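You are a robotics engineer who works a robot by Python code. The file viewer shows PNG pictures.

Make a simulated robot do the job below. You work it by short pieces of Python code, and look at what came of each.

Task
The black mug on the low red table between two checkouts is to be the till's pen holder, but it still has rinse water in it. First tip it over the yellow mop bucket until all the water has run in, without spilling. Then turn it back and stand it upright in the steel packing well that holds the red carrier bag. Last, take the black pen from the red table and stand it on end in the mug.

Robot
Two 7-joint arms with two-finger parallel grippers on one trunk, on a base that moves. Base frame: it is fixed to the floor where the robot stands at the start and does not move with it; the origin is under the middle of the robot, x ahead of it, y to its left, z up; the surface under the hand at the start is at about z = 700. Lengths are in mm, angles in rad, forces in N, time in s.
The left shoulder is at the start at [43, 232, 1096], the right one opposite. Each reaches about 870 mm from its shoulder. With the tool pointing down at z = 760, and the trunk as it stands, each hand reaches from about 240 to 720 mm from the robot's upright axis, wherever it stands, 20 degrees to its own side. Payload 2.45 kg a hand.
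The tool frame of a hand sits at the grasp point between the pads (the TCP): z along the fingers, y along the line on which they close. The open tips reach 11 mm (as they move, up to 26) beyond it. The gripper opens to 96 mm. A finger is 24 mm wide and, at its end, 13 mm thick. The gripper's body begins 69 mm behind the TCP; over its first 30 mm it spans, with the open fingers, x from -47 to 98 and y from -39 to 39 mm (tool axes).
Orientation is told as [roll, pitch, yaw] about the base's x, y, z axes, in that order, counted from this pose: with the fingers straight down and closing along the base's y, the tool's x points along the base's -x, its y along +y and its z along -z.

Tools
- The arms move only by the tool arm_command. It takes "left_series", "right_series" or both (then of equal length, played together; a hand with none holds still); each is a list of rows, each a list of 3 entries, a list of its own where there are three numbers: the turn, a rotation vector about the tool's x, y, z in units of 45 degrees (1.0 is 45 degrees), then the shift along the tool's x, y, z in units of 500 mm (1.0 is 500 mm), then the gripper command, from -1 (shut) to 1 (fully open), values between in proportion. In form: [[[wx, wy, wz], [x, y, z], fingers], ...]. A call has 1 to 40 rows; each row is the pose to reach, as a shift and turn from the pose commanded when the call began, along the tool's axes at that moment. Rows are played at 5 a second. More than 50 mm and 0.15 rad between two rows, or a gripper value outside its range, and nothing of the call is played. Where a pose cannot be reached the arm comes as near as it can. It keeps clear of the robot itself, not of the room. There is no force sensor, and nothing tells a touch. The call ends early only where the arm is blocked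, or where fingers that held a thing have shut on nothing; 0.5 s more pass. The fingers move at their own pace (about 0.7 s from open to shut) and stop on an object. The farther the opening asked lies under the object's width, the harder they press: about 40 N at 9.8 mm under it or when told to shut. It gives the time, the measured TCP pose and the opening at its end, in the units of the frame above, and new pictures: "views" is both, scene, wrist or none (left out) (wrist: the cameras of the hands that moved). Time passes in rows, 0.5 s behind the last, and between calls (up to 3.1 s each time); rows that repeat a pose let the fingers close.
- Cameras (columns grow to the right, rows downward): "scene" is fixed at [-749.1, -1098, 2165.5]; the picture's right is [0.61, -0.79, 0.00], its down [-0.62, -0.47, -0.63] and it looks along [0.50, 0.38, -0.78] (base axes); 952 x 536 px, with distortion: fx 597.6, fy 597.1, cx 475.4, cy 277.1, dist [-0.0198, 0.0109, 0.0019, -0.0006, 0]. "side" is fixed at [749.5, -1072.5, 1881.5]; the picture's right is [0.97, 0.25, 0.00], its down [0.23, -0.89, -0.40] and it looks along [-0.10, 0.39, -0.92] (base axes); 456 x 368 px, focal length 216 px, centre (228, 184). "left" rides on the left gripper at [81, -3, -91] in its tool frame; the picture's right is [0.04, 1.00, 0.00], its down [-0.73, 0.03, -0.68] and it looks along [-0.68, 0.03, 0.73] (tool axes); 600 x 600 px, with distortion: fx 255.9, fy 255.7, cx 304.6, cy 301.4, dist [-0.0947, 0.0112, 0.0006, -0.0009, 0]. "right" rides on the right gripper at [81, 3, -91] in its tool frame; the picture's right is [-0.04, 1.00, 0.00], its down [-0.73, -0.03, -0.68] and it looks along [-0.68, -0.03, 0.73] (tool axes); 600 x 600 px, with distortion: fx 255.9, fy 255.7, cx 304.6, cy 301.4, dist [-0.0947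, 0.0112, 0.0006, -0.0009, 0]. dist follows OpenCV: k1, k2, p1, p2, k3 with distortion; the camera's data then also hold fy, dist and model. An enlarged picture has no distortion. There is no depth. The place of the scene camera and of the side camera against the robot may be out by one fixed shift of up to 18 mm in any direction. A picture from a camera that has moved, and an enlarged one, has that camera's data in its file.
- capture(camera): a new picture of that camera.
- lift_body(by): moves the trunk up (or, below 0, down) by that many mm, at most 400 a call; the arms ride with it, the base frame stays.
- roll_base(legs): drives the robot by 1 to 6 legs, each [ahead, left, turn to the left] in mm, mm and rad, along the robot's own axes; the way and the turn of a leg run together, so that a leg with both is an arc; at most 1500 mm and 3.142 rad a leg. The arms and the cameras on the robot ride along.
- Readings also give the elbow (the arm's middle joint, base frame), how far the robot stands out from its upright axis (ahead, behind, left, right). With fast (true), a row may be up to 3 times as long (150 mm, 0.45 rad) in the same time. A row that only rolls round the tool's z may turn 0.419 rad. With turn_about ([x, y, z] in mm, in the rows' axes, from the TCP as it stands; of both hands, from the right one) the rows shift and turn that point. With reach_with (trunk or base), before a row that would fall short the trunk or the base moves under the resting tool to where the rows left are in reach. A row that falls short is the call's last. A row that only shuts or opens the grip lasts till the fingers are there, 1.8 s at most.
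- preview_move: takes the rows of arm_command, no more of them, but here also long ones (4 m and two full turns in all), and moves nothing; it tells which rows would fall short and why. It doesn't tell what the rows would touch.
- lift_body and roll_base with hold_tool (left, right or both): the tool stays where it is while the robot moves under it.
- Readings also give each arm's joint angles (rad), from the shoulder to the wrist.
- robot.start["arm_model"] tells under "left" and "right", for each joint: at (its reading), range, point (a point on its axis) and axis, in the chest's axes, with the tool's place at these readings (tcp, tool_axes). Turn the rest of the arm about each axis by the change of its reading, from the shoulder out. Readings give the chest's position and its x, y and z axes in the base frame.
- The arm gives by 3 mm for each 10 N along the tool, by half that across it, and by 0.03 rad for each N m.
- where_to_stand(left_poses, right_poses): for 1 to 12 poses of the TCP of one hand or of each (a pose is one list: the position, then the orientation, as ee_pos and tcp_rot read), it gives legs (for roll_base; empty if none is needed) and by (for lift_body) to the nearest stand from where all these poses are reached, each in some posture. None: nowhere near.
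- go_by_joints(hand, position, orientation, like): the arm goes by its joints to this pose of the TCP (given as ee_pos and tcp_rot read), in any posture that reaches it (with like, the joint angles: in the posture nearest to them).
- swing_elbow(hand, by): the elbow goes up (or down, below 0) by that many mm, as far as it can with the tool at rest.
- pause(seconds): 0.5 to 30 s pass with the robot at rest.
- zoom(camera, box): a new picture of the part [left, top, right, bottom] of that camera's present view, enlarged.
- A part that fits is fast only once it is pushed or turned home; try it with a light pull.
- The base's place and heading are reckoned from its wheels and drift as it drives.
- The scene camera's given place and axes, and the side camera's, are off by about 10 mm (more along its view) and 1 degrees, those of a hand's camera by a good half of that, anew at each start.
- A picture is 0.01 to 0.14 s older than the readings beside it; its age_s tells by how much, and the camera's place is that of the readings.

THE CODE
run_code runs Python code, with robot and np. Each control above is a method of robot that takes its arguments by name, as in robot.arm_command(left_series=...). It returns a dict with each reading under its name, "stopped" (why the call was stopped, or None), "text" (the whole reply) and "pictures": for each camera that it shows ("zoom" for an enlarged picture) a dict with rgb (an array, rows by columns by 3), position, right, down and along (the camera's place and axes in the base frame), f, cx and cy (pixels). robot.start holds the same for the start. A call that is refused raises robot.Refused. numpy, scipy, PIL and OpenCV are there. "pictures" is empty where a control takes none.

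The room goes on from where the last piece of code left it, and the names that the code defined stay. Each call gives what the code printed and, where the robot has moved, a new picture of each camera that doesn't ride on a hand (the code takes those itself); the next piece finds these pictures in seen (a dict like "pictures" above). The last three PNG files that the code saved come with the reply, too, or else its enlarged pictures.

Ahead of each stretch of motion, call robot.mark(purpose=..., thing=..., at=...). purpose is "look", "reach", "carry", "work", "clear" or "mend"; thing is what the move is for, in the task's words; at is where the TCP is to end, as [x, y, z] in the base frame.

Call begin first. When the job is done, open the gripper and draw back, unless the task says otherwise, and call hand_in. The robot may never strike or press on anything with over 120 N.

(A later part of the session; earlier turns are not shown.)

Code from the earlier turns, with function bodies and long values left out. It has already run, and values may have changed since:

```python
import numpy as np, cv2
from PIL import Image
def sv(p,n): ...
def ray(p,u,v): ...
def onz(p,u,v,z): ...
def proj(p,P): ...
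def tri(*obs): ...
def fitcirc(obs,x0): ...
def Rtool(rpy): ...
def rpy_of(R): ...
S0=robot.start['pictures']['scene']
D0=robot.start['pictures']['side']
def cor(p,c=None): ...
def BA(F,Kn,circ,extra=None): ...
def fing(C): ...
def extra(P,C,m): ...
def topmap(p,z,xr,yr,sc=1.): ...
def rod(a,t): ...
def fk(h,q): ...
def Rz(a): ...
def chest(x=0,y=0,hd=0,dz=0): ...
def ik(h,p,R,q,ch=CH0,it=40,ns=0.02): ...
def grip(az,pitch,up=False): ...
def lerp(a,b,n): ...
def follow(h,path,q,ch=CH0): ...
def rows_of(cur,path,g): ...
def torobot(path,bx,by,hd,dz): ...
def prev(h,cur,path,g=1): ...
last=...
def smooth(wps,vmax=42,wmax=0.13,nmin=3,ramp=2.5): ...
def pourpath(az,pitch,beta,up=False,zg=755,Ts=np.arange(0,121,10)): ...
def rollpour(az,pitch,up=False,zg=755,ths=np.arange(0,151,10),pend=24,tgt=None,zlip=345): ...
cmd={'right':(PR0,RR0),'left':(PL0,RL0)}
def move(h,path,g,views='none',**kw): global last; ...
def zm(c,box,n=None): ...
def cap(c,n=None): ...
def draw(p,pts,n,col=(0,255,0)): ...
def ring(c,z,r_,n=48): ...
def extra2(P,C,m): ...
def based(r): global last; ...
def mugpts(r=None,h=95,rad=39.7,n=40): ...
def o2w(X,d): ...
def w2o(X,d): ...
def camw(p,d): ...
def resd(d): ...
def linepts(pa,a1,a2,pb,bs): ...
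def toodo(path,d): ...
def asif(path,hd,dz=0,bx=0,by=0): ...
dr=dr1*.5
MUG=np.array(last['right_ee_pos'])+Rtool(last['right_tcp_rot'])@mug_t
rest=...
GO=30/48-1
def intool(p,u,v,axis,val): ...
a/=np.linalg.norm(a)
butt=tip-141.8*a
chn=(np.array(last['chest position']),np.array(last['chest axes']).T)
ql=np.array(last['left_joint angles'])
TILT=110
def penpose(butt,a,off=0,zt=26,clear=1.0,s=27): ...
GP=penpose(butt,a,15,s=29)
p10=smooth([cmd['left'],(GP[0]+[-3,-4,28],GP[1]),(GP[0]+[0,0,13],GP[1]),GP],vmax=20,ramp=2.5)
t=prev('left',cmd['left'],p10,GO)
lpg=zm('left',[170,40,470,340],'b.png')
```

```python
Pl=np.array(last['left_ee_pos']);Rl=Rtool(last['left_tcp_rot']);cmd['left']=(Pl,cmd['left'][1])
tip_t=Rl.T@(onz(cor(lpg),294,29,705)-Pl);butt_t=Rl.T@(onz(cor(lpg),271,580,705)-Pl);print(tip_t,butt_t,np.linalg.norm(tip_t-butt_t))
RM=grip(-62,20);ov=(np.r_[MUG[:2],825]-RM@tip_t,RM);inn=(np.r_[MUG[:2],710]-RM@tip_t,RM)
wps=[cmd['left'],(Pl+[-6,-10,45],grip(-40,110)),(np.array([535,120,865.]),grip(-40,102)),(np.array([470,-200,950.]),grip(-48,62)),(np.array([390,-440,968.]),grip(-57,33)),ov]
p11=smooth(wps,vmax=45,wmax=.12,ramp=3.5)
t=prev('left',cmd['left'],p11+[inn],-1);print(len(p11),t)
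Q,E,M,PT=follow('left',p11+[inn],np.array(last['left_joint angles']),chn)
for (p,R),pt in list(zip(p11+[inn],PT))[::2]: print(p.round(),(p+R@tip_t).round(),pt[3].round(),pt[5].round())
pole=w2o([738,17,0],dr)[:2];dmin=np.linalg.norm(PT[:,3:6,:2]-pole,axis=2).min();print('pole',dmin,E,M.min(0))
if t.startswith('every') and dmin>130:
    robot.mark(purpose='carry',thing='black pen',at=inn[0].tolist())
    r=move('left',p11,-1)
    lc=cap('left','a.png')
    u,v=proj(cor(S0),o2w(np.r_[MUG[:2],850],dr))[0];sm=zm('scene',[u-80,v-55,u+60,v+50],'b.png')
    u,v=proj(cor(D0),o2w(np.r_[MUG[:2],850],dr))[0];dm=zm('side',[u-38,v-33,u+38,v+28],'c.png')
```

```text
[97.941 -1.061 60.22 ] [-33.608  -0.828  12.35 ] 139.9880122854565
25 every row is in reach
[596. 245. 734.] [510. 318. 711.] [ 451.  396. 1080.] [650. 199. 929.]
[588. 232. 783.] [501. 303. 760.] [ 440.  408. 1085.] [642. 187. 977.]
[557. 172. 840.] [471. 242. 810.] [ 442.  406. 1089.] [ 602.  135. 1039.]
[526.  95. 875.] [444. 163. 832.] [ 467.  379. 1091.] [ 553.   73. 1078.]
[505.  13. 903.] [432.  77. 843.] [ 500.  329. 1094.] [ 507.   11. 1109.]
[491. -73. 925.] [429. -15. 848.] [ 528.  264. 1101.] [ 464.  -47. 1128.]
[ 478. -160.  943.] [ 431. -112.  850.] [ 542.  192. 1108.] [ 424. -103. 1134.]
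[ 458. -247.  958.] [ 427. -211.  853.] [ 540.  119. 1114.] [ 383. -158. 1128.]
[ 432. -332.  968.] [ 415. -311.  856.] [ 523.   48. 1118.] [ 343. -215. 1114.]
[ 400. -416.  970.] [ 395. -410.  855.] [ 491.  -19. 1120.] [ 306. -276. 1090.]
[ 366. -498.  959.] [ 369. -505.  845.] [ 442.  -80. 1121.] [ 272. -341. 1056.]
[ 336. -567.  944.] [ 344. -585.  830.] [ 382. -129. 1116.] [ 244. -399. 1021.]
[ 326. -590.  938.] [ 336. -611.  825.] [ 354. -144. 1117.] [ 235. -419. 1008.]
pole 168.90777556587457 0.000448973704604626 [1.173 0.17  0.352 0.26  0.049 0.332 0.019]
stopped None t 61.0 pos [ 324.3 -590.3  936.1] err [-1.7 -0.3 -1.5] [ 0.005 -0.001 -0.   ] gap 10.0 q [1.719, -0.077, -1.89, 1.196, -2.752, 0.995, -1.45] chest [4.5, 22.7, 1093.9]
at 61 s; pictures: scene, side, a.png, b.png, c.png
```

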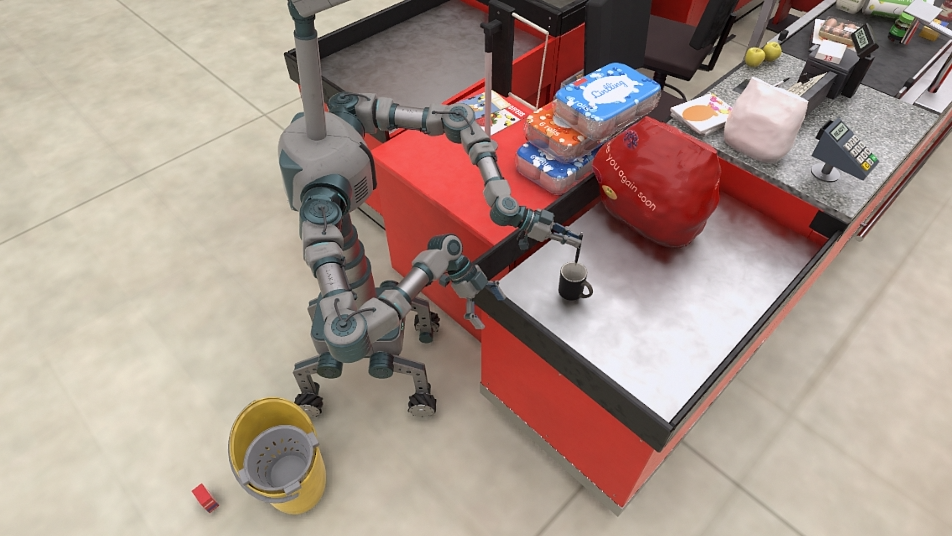

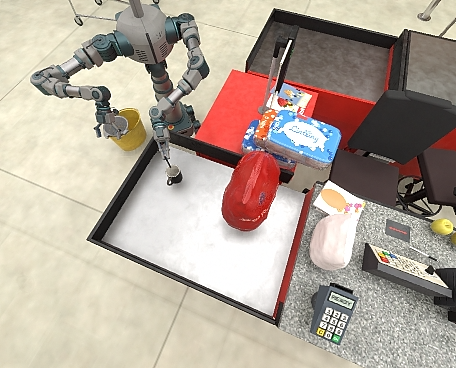

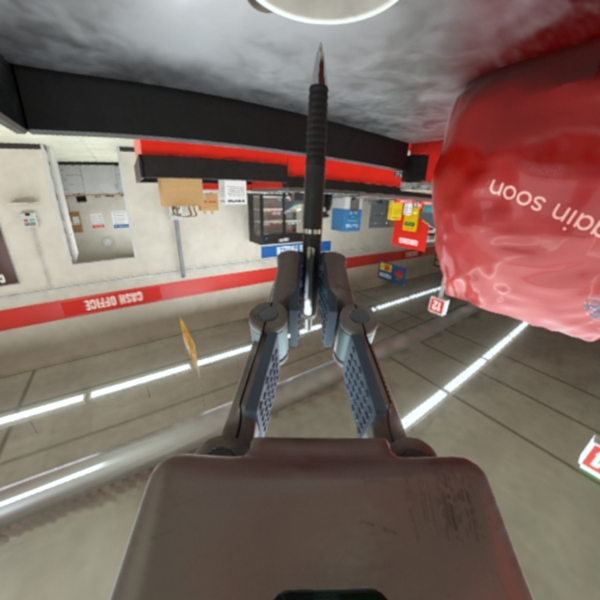

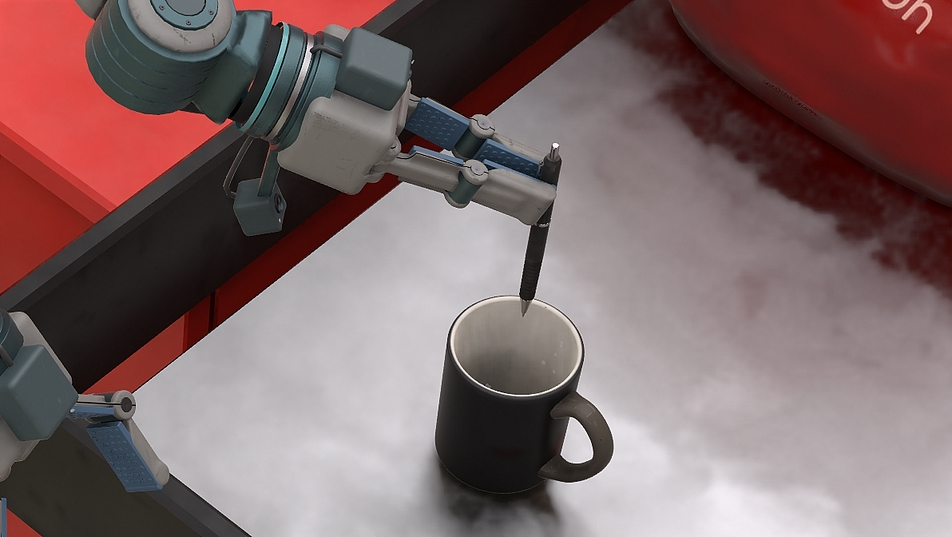

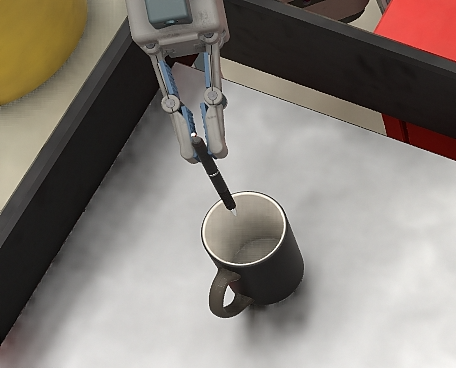

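```python
tp,e=tri((cor(sm),523,318),(cor(dm),236,216));mc,e2=tri((cor(sm),516,347),(cor(dm),244,229))
Pl=np.array(last['left_ee_pos']);Rl=Rtool(last['left_tcp_rot'])
print('seen tip-rim centre',tp-mc,e,e2,'model',Pl+Rl@tip_t-np.r_[MUG[:2],795])
cmd['left']=(Pl,cmd['left'][1])
f=np.array([np.cos(np.radians(-62)),np.sin(np.radians(-62)),0])
def at_tip(o,z,pt): R=grip(-62,pt);return (np.r_[MUG[:2],z]+o*f-R@tip_t,R)
inn=at_tip(9,709.5,29)
p12=smooth([cmd['left'],at_tip(5,760,24.5),inn],vmax=22,ramp=3.5)
t=prev('left',cmd['left'],p12,-1);print(len(p12),t,inn[0])
if t.startswith('every') and np.linalg.norm(tp-mc-(Pl+Rl@tip_t-np.r_[MUG[:2],795]))<6:
    robot.mark(purpose='carry',thing='black pen',at=inn[0].tolist())
    r=move('left',p12,-1)
    lc=cap('left','a.png')
    u,v=proj(cor(S0),o2w(np.r_[MUG[:2],800],dr))[0];sm=zm('scene',[u-80,v-50,u+60,v+40],'b.png')
    u,v=proj(cor(D0),o2w(np.r_[MUG[:2],800],dr))[0];dm=zm('side',[u-38,v-33,u+38,v+28],'c.png')
```

```text
seen tip-rim centre [-0.529 -1.024 27.429] [0.7, 0.7] [0.9, 0.9] model [-1.61   0.25  28.381]
9 every row is in reach [ 338.644 -613.775  824.356]
stopped None t 63.2 pos [ 336.6 -614.7  826. ] err [-2.  -0.9  1.6] [ 0.002 -0.001 -0.   ] gap 10.0 q [1.529, -0.222, -1.941, 0.787, -2.637, 0.761, -1.59] chest [4.3, 22.5, 1093.9]
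at 63 s; pictures: scene, side, a.png, b.png, c.png
```

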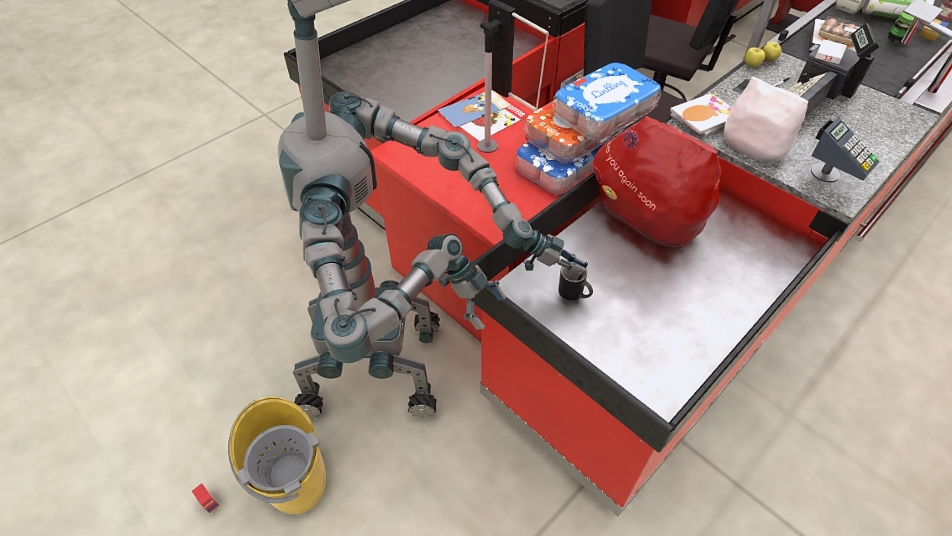

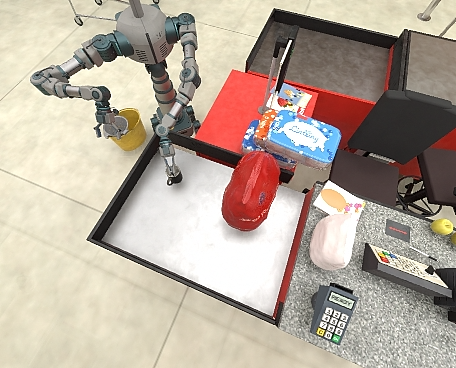

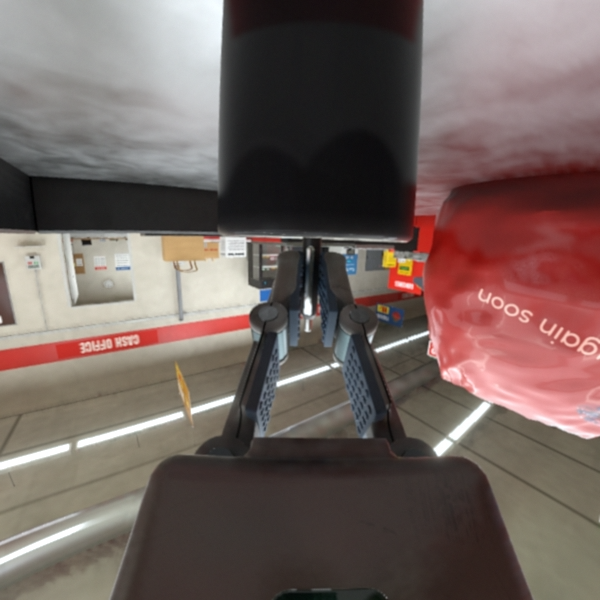

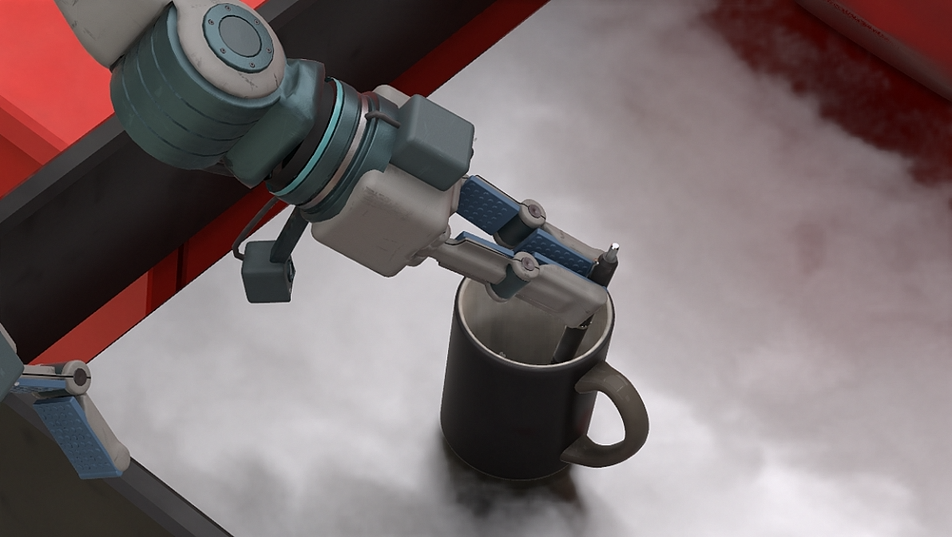

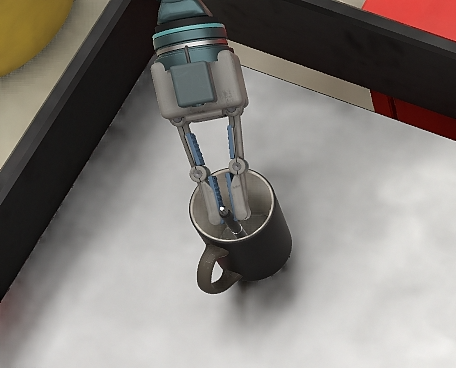

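```python
p,R=cmd['left']
end=(np.array([350,-390,1000.]),grip(-55,48))
p13=[(p,R)]+smooth([(p,R),(p-34*f+[0,0,30],R),(p-80*f+[10,0,95],grip(-60,35)),end],vmax=40,ramp=3.5)
g=list(np.interp(np.arange(len(p13)),[0,2,6],[-.25,-.1,1]))
t=prev('left',cmd['left'],p13,g);print(len(p13),t)
print([o2w(a_+b@[102,0,-100],dr).round().tolist() for a_,b in p13])
if t.startswith('every'):
    robot.mark(purpose='clear',thing='black pen',at=end[0].tolist())
    r=move('left',p13,g)
    u,v=proj(cor(S0),o2w(np.r_[MUG[:2],790],dr))[0];sm=zm('scene',[u-70,v-45,u+70,v+45],'a.png')
    u,v=proj(cor(D0),o2w(np.r_[MUG[:2],790],dr))[0];dm=zm('side',[u-38,v-33,u+38,v+28],'b.png')
    S1=cap('scene');Image.fromarray(np.clip(np.abs(S1['rgb'].astype(int)-S0['rgb'])*3,0,255).astype(np.uint8)).save('c.png')
```

```text
13 every row is in reach
[[264.0, -498.0, 784.0], [262.0, -494.0, 787.0], [257.0, -484.0, 796.0], [248.0, -467.0, 814.0], [239.0, -448.0, 848.0], [233.0, -430.0, 886.0], [231.0, -406.0, 921.0], [235.0, -379.0, 948.0], [242.0, -349.0, 969.0], [250.0, -318.0, 986.0], [257.0, -296.0, 997.0], [261.0, -282.0, 1004.0], [263.0, -278.0, 1006.0]]
stopped None t 66.3 pos [ 349.3 -389.8  998.7] err [-0.7  0.2 -1.3] [ 0.003  0.001 -0.002] gap 95.9 q [1.972, 0.368, -1.712, 1.871, -2.059, 1.372, -1.627] chest [7.4, 22.9, 1094.0]
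at 66 s; pictures: scene, side, a.png, b.png, c.png
```

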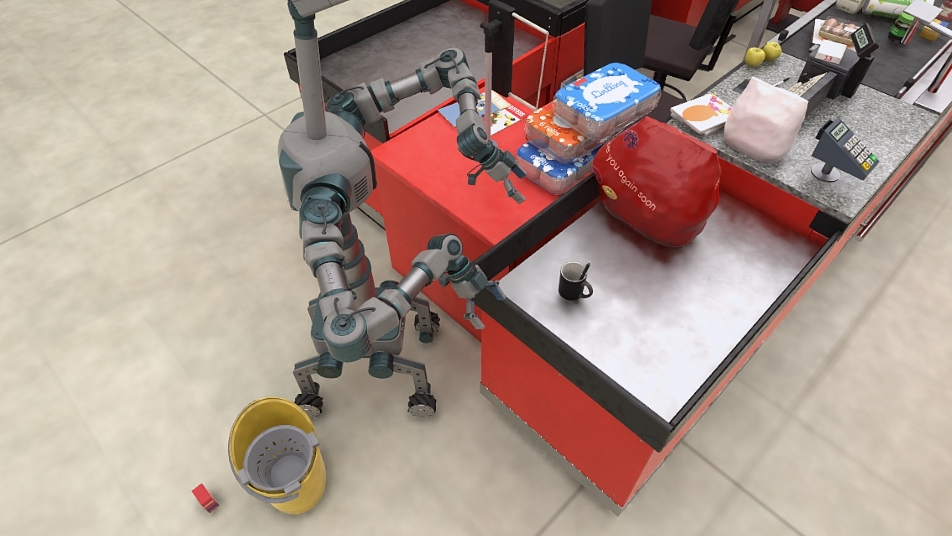

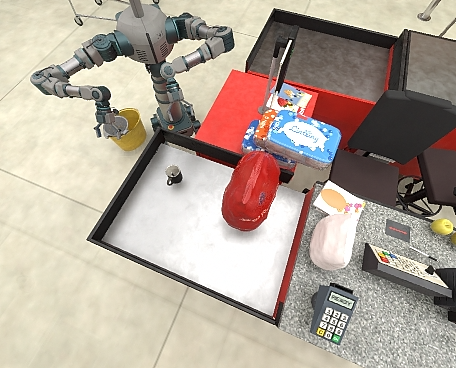

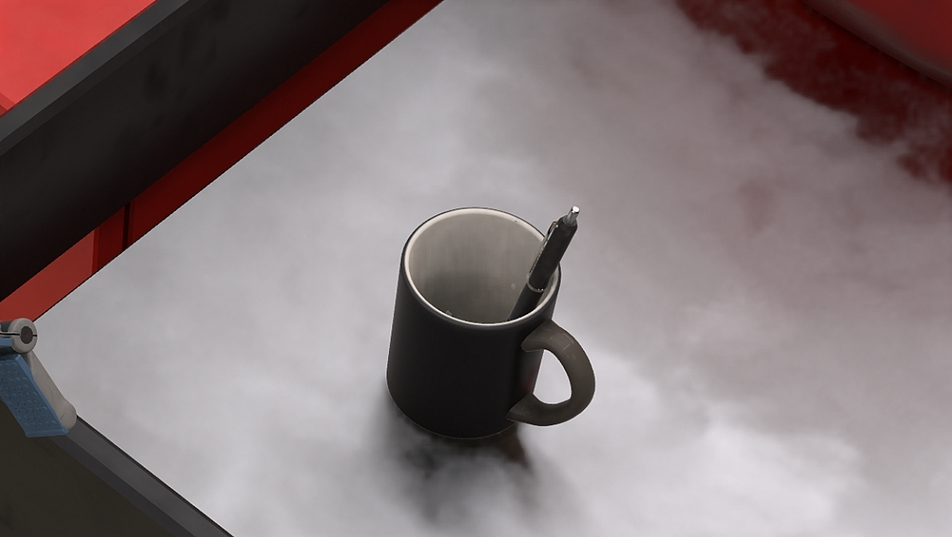

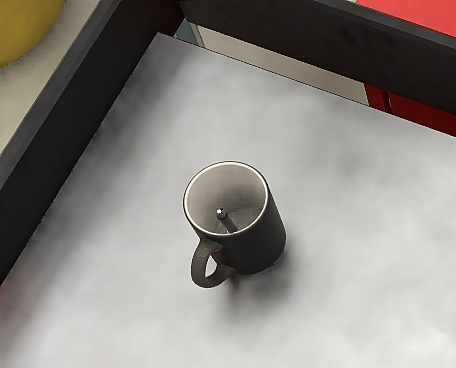

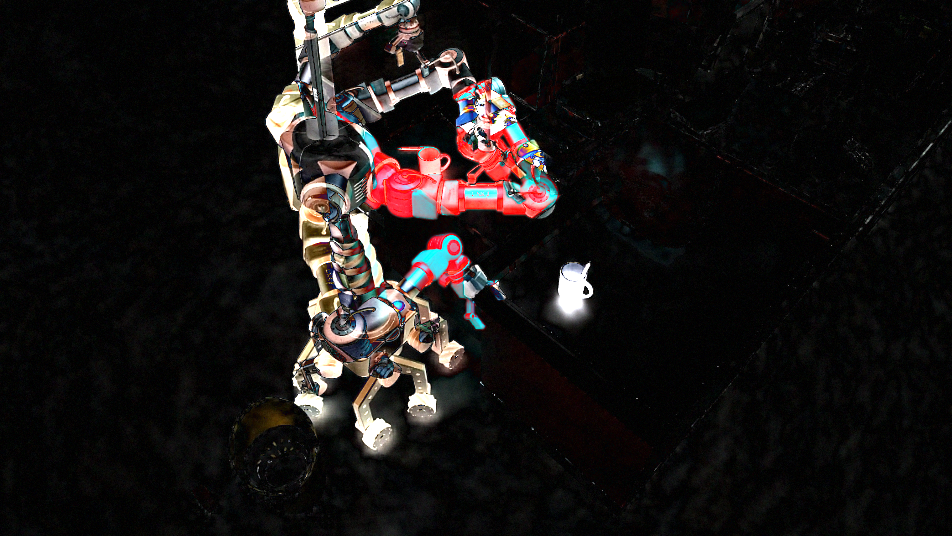

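Request:
hand_in()

```text
Handed in.
```

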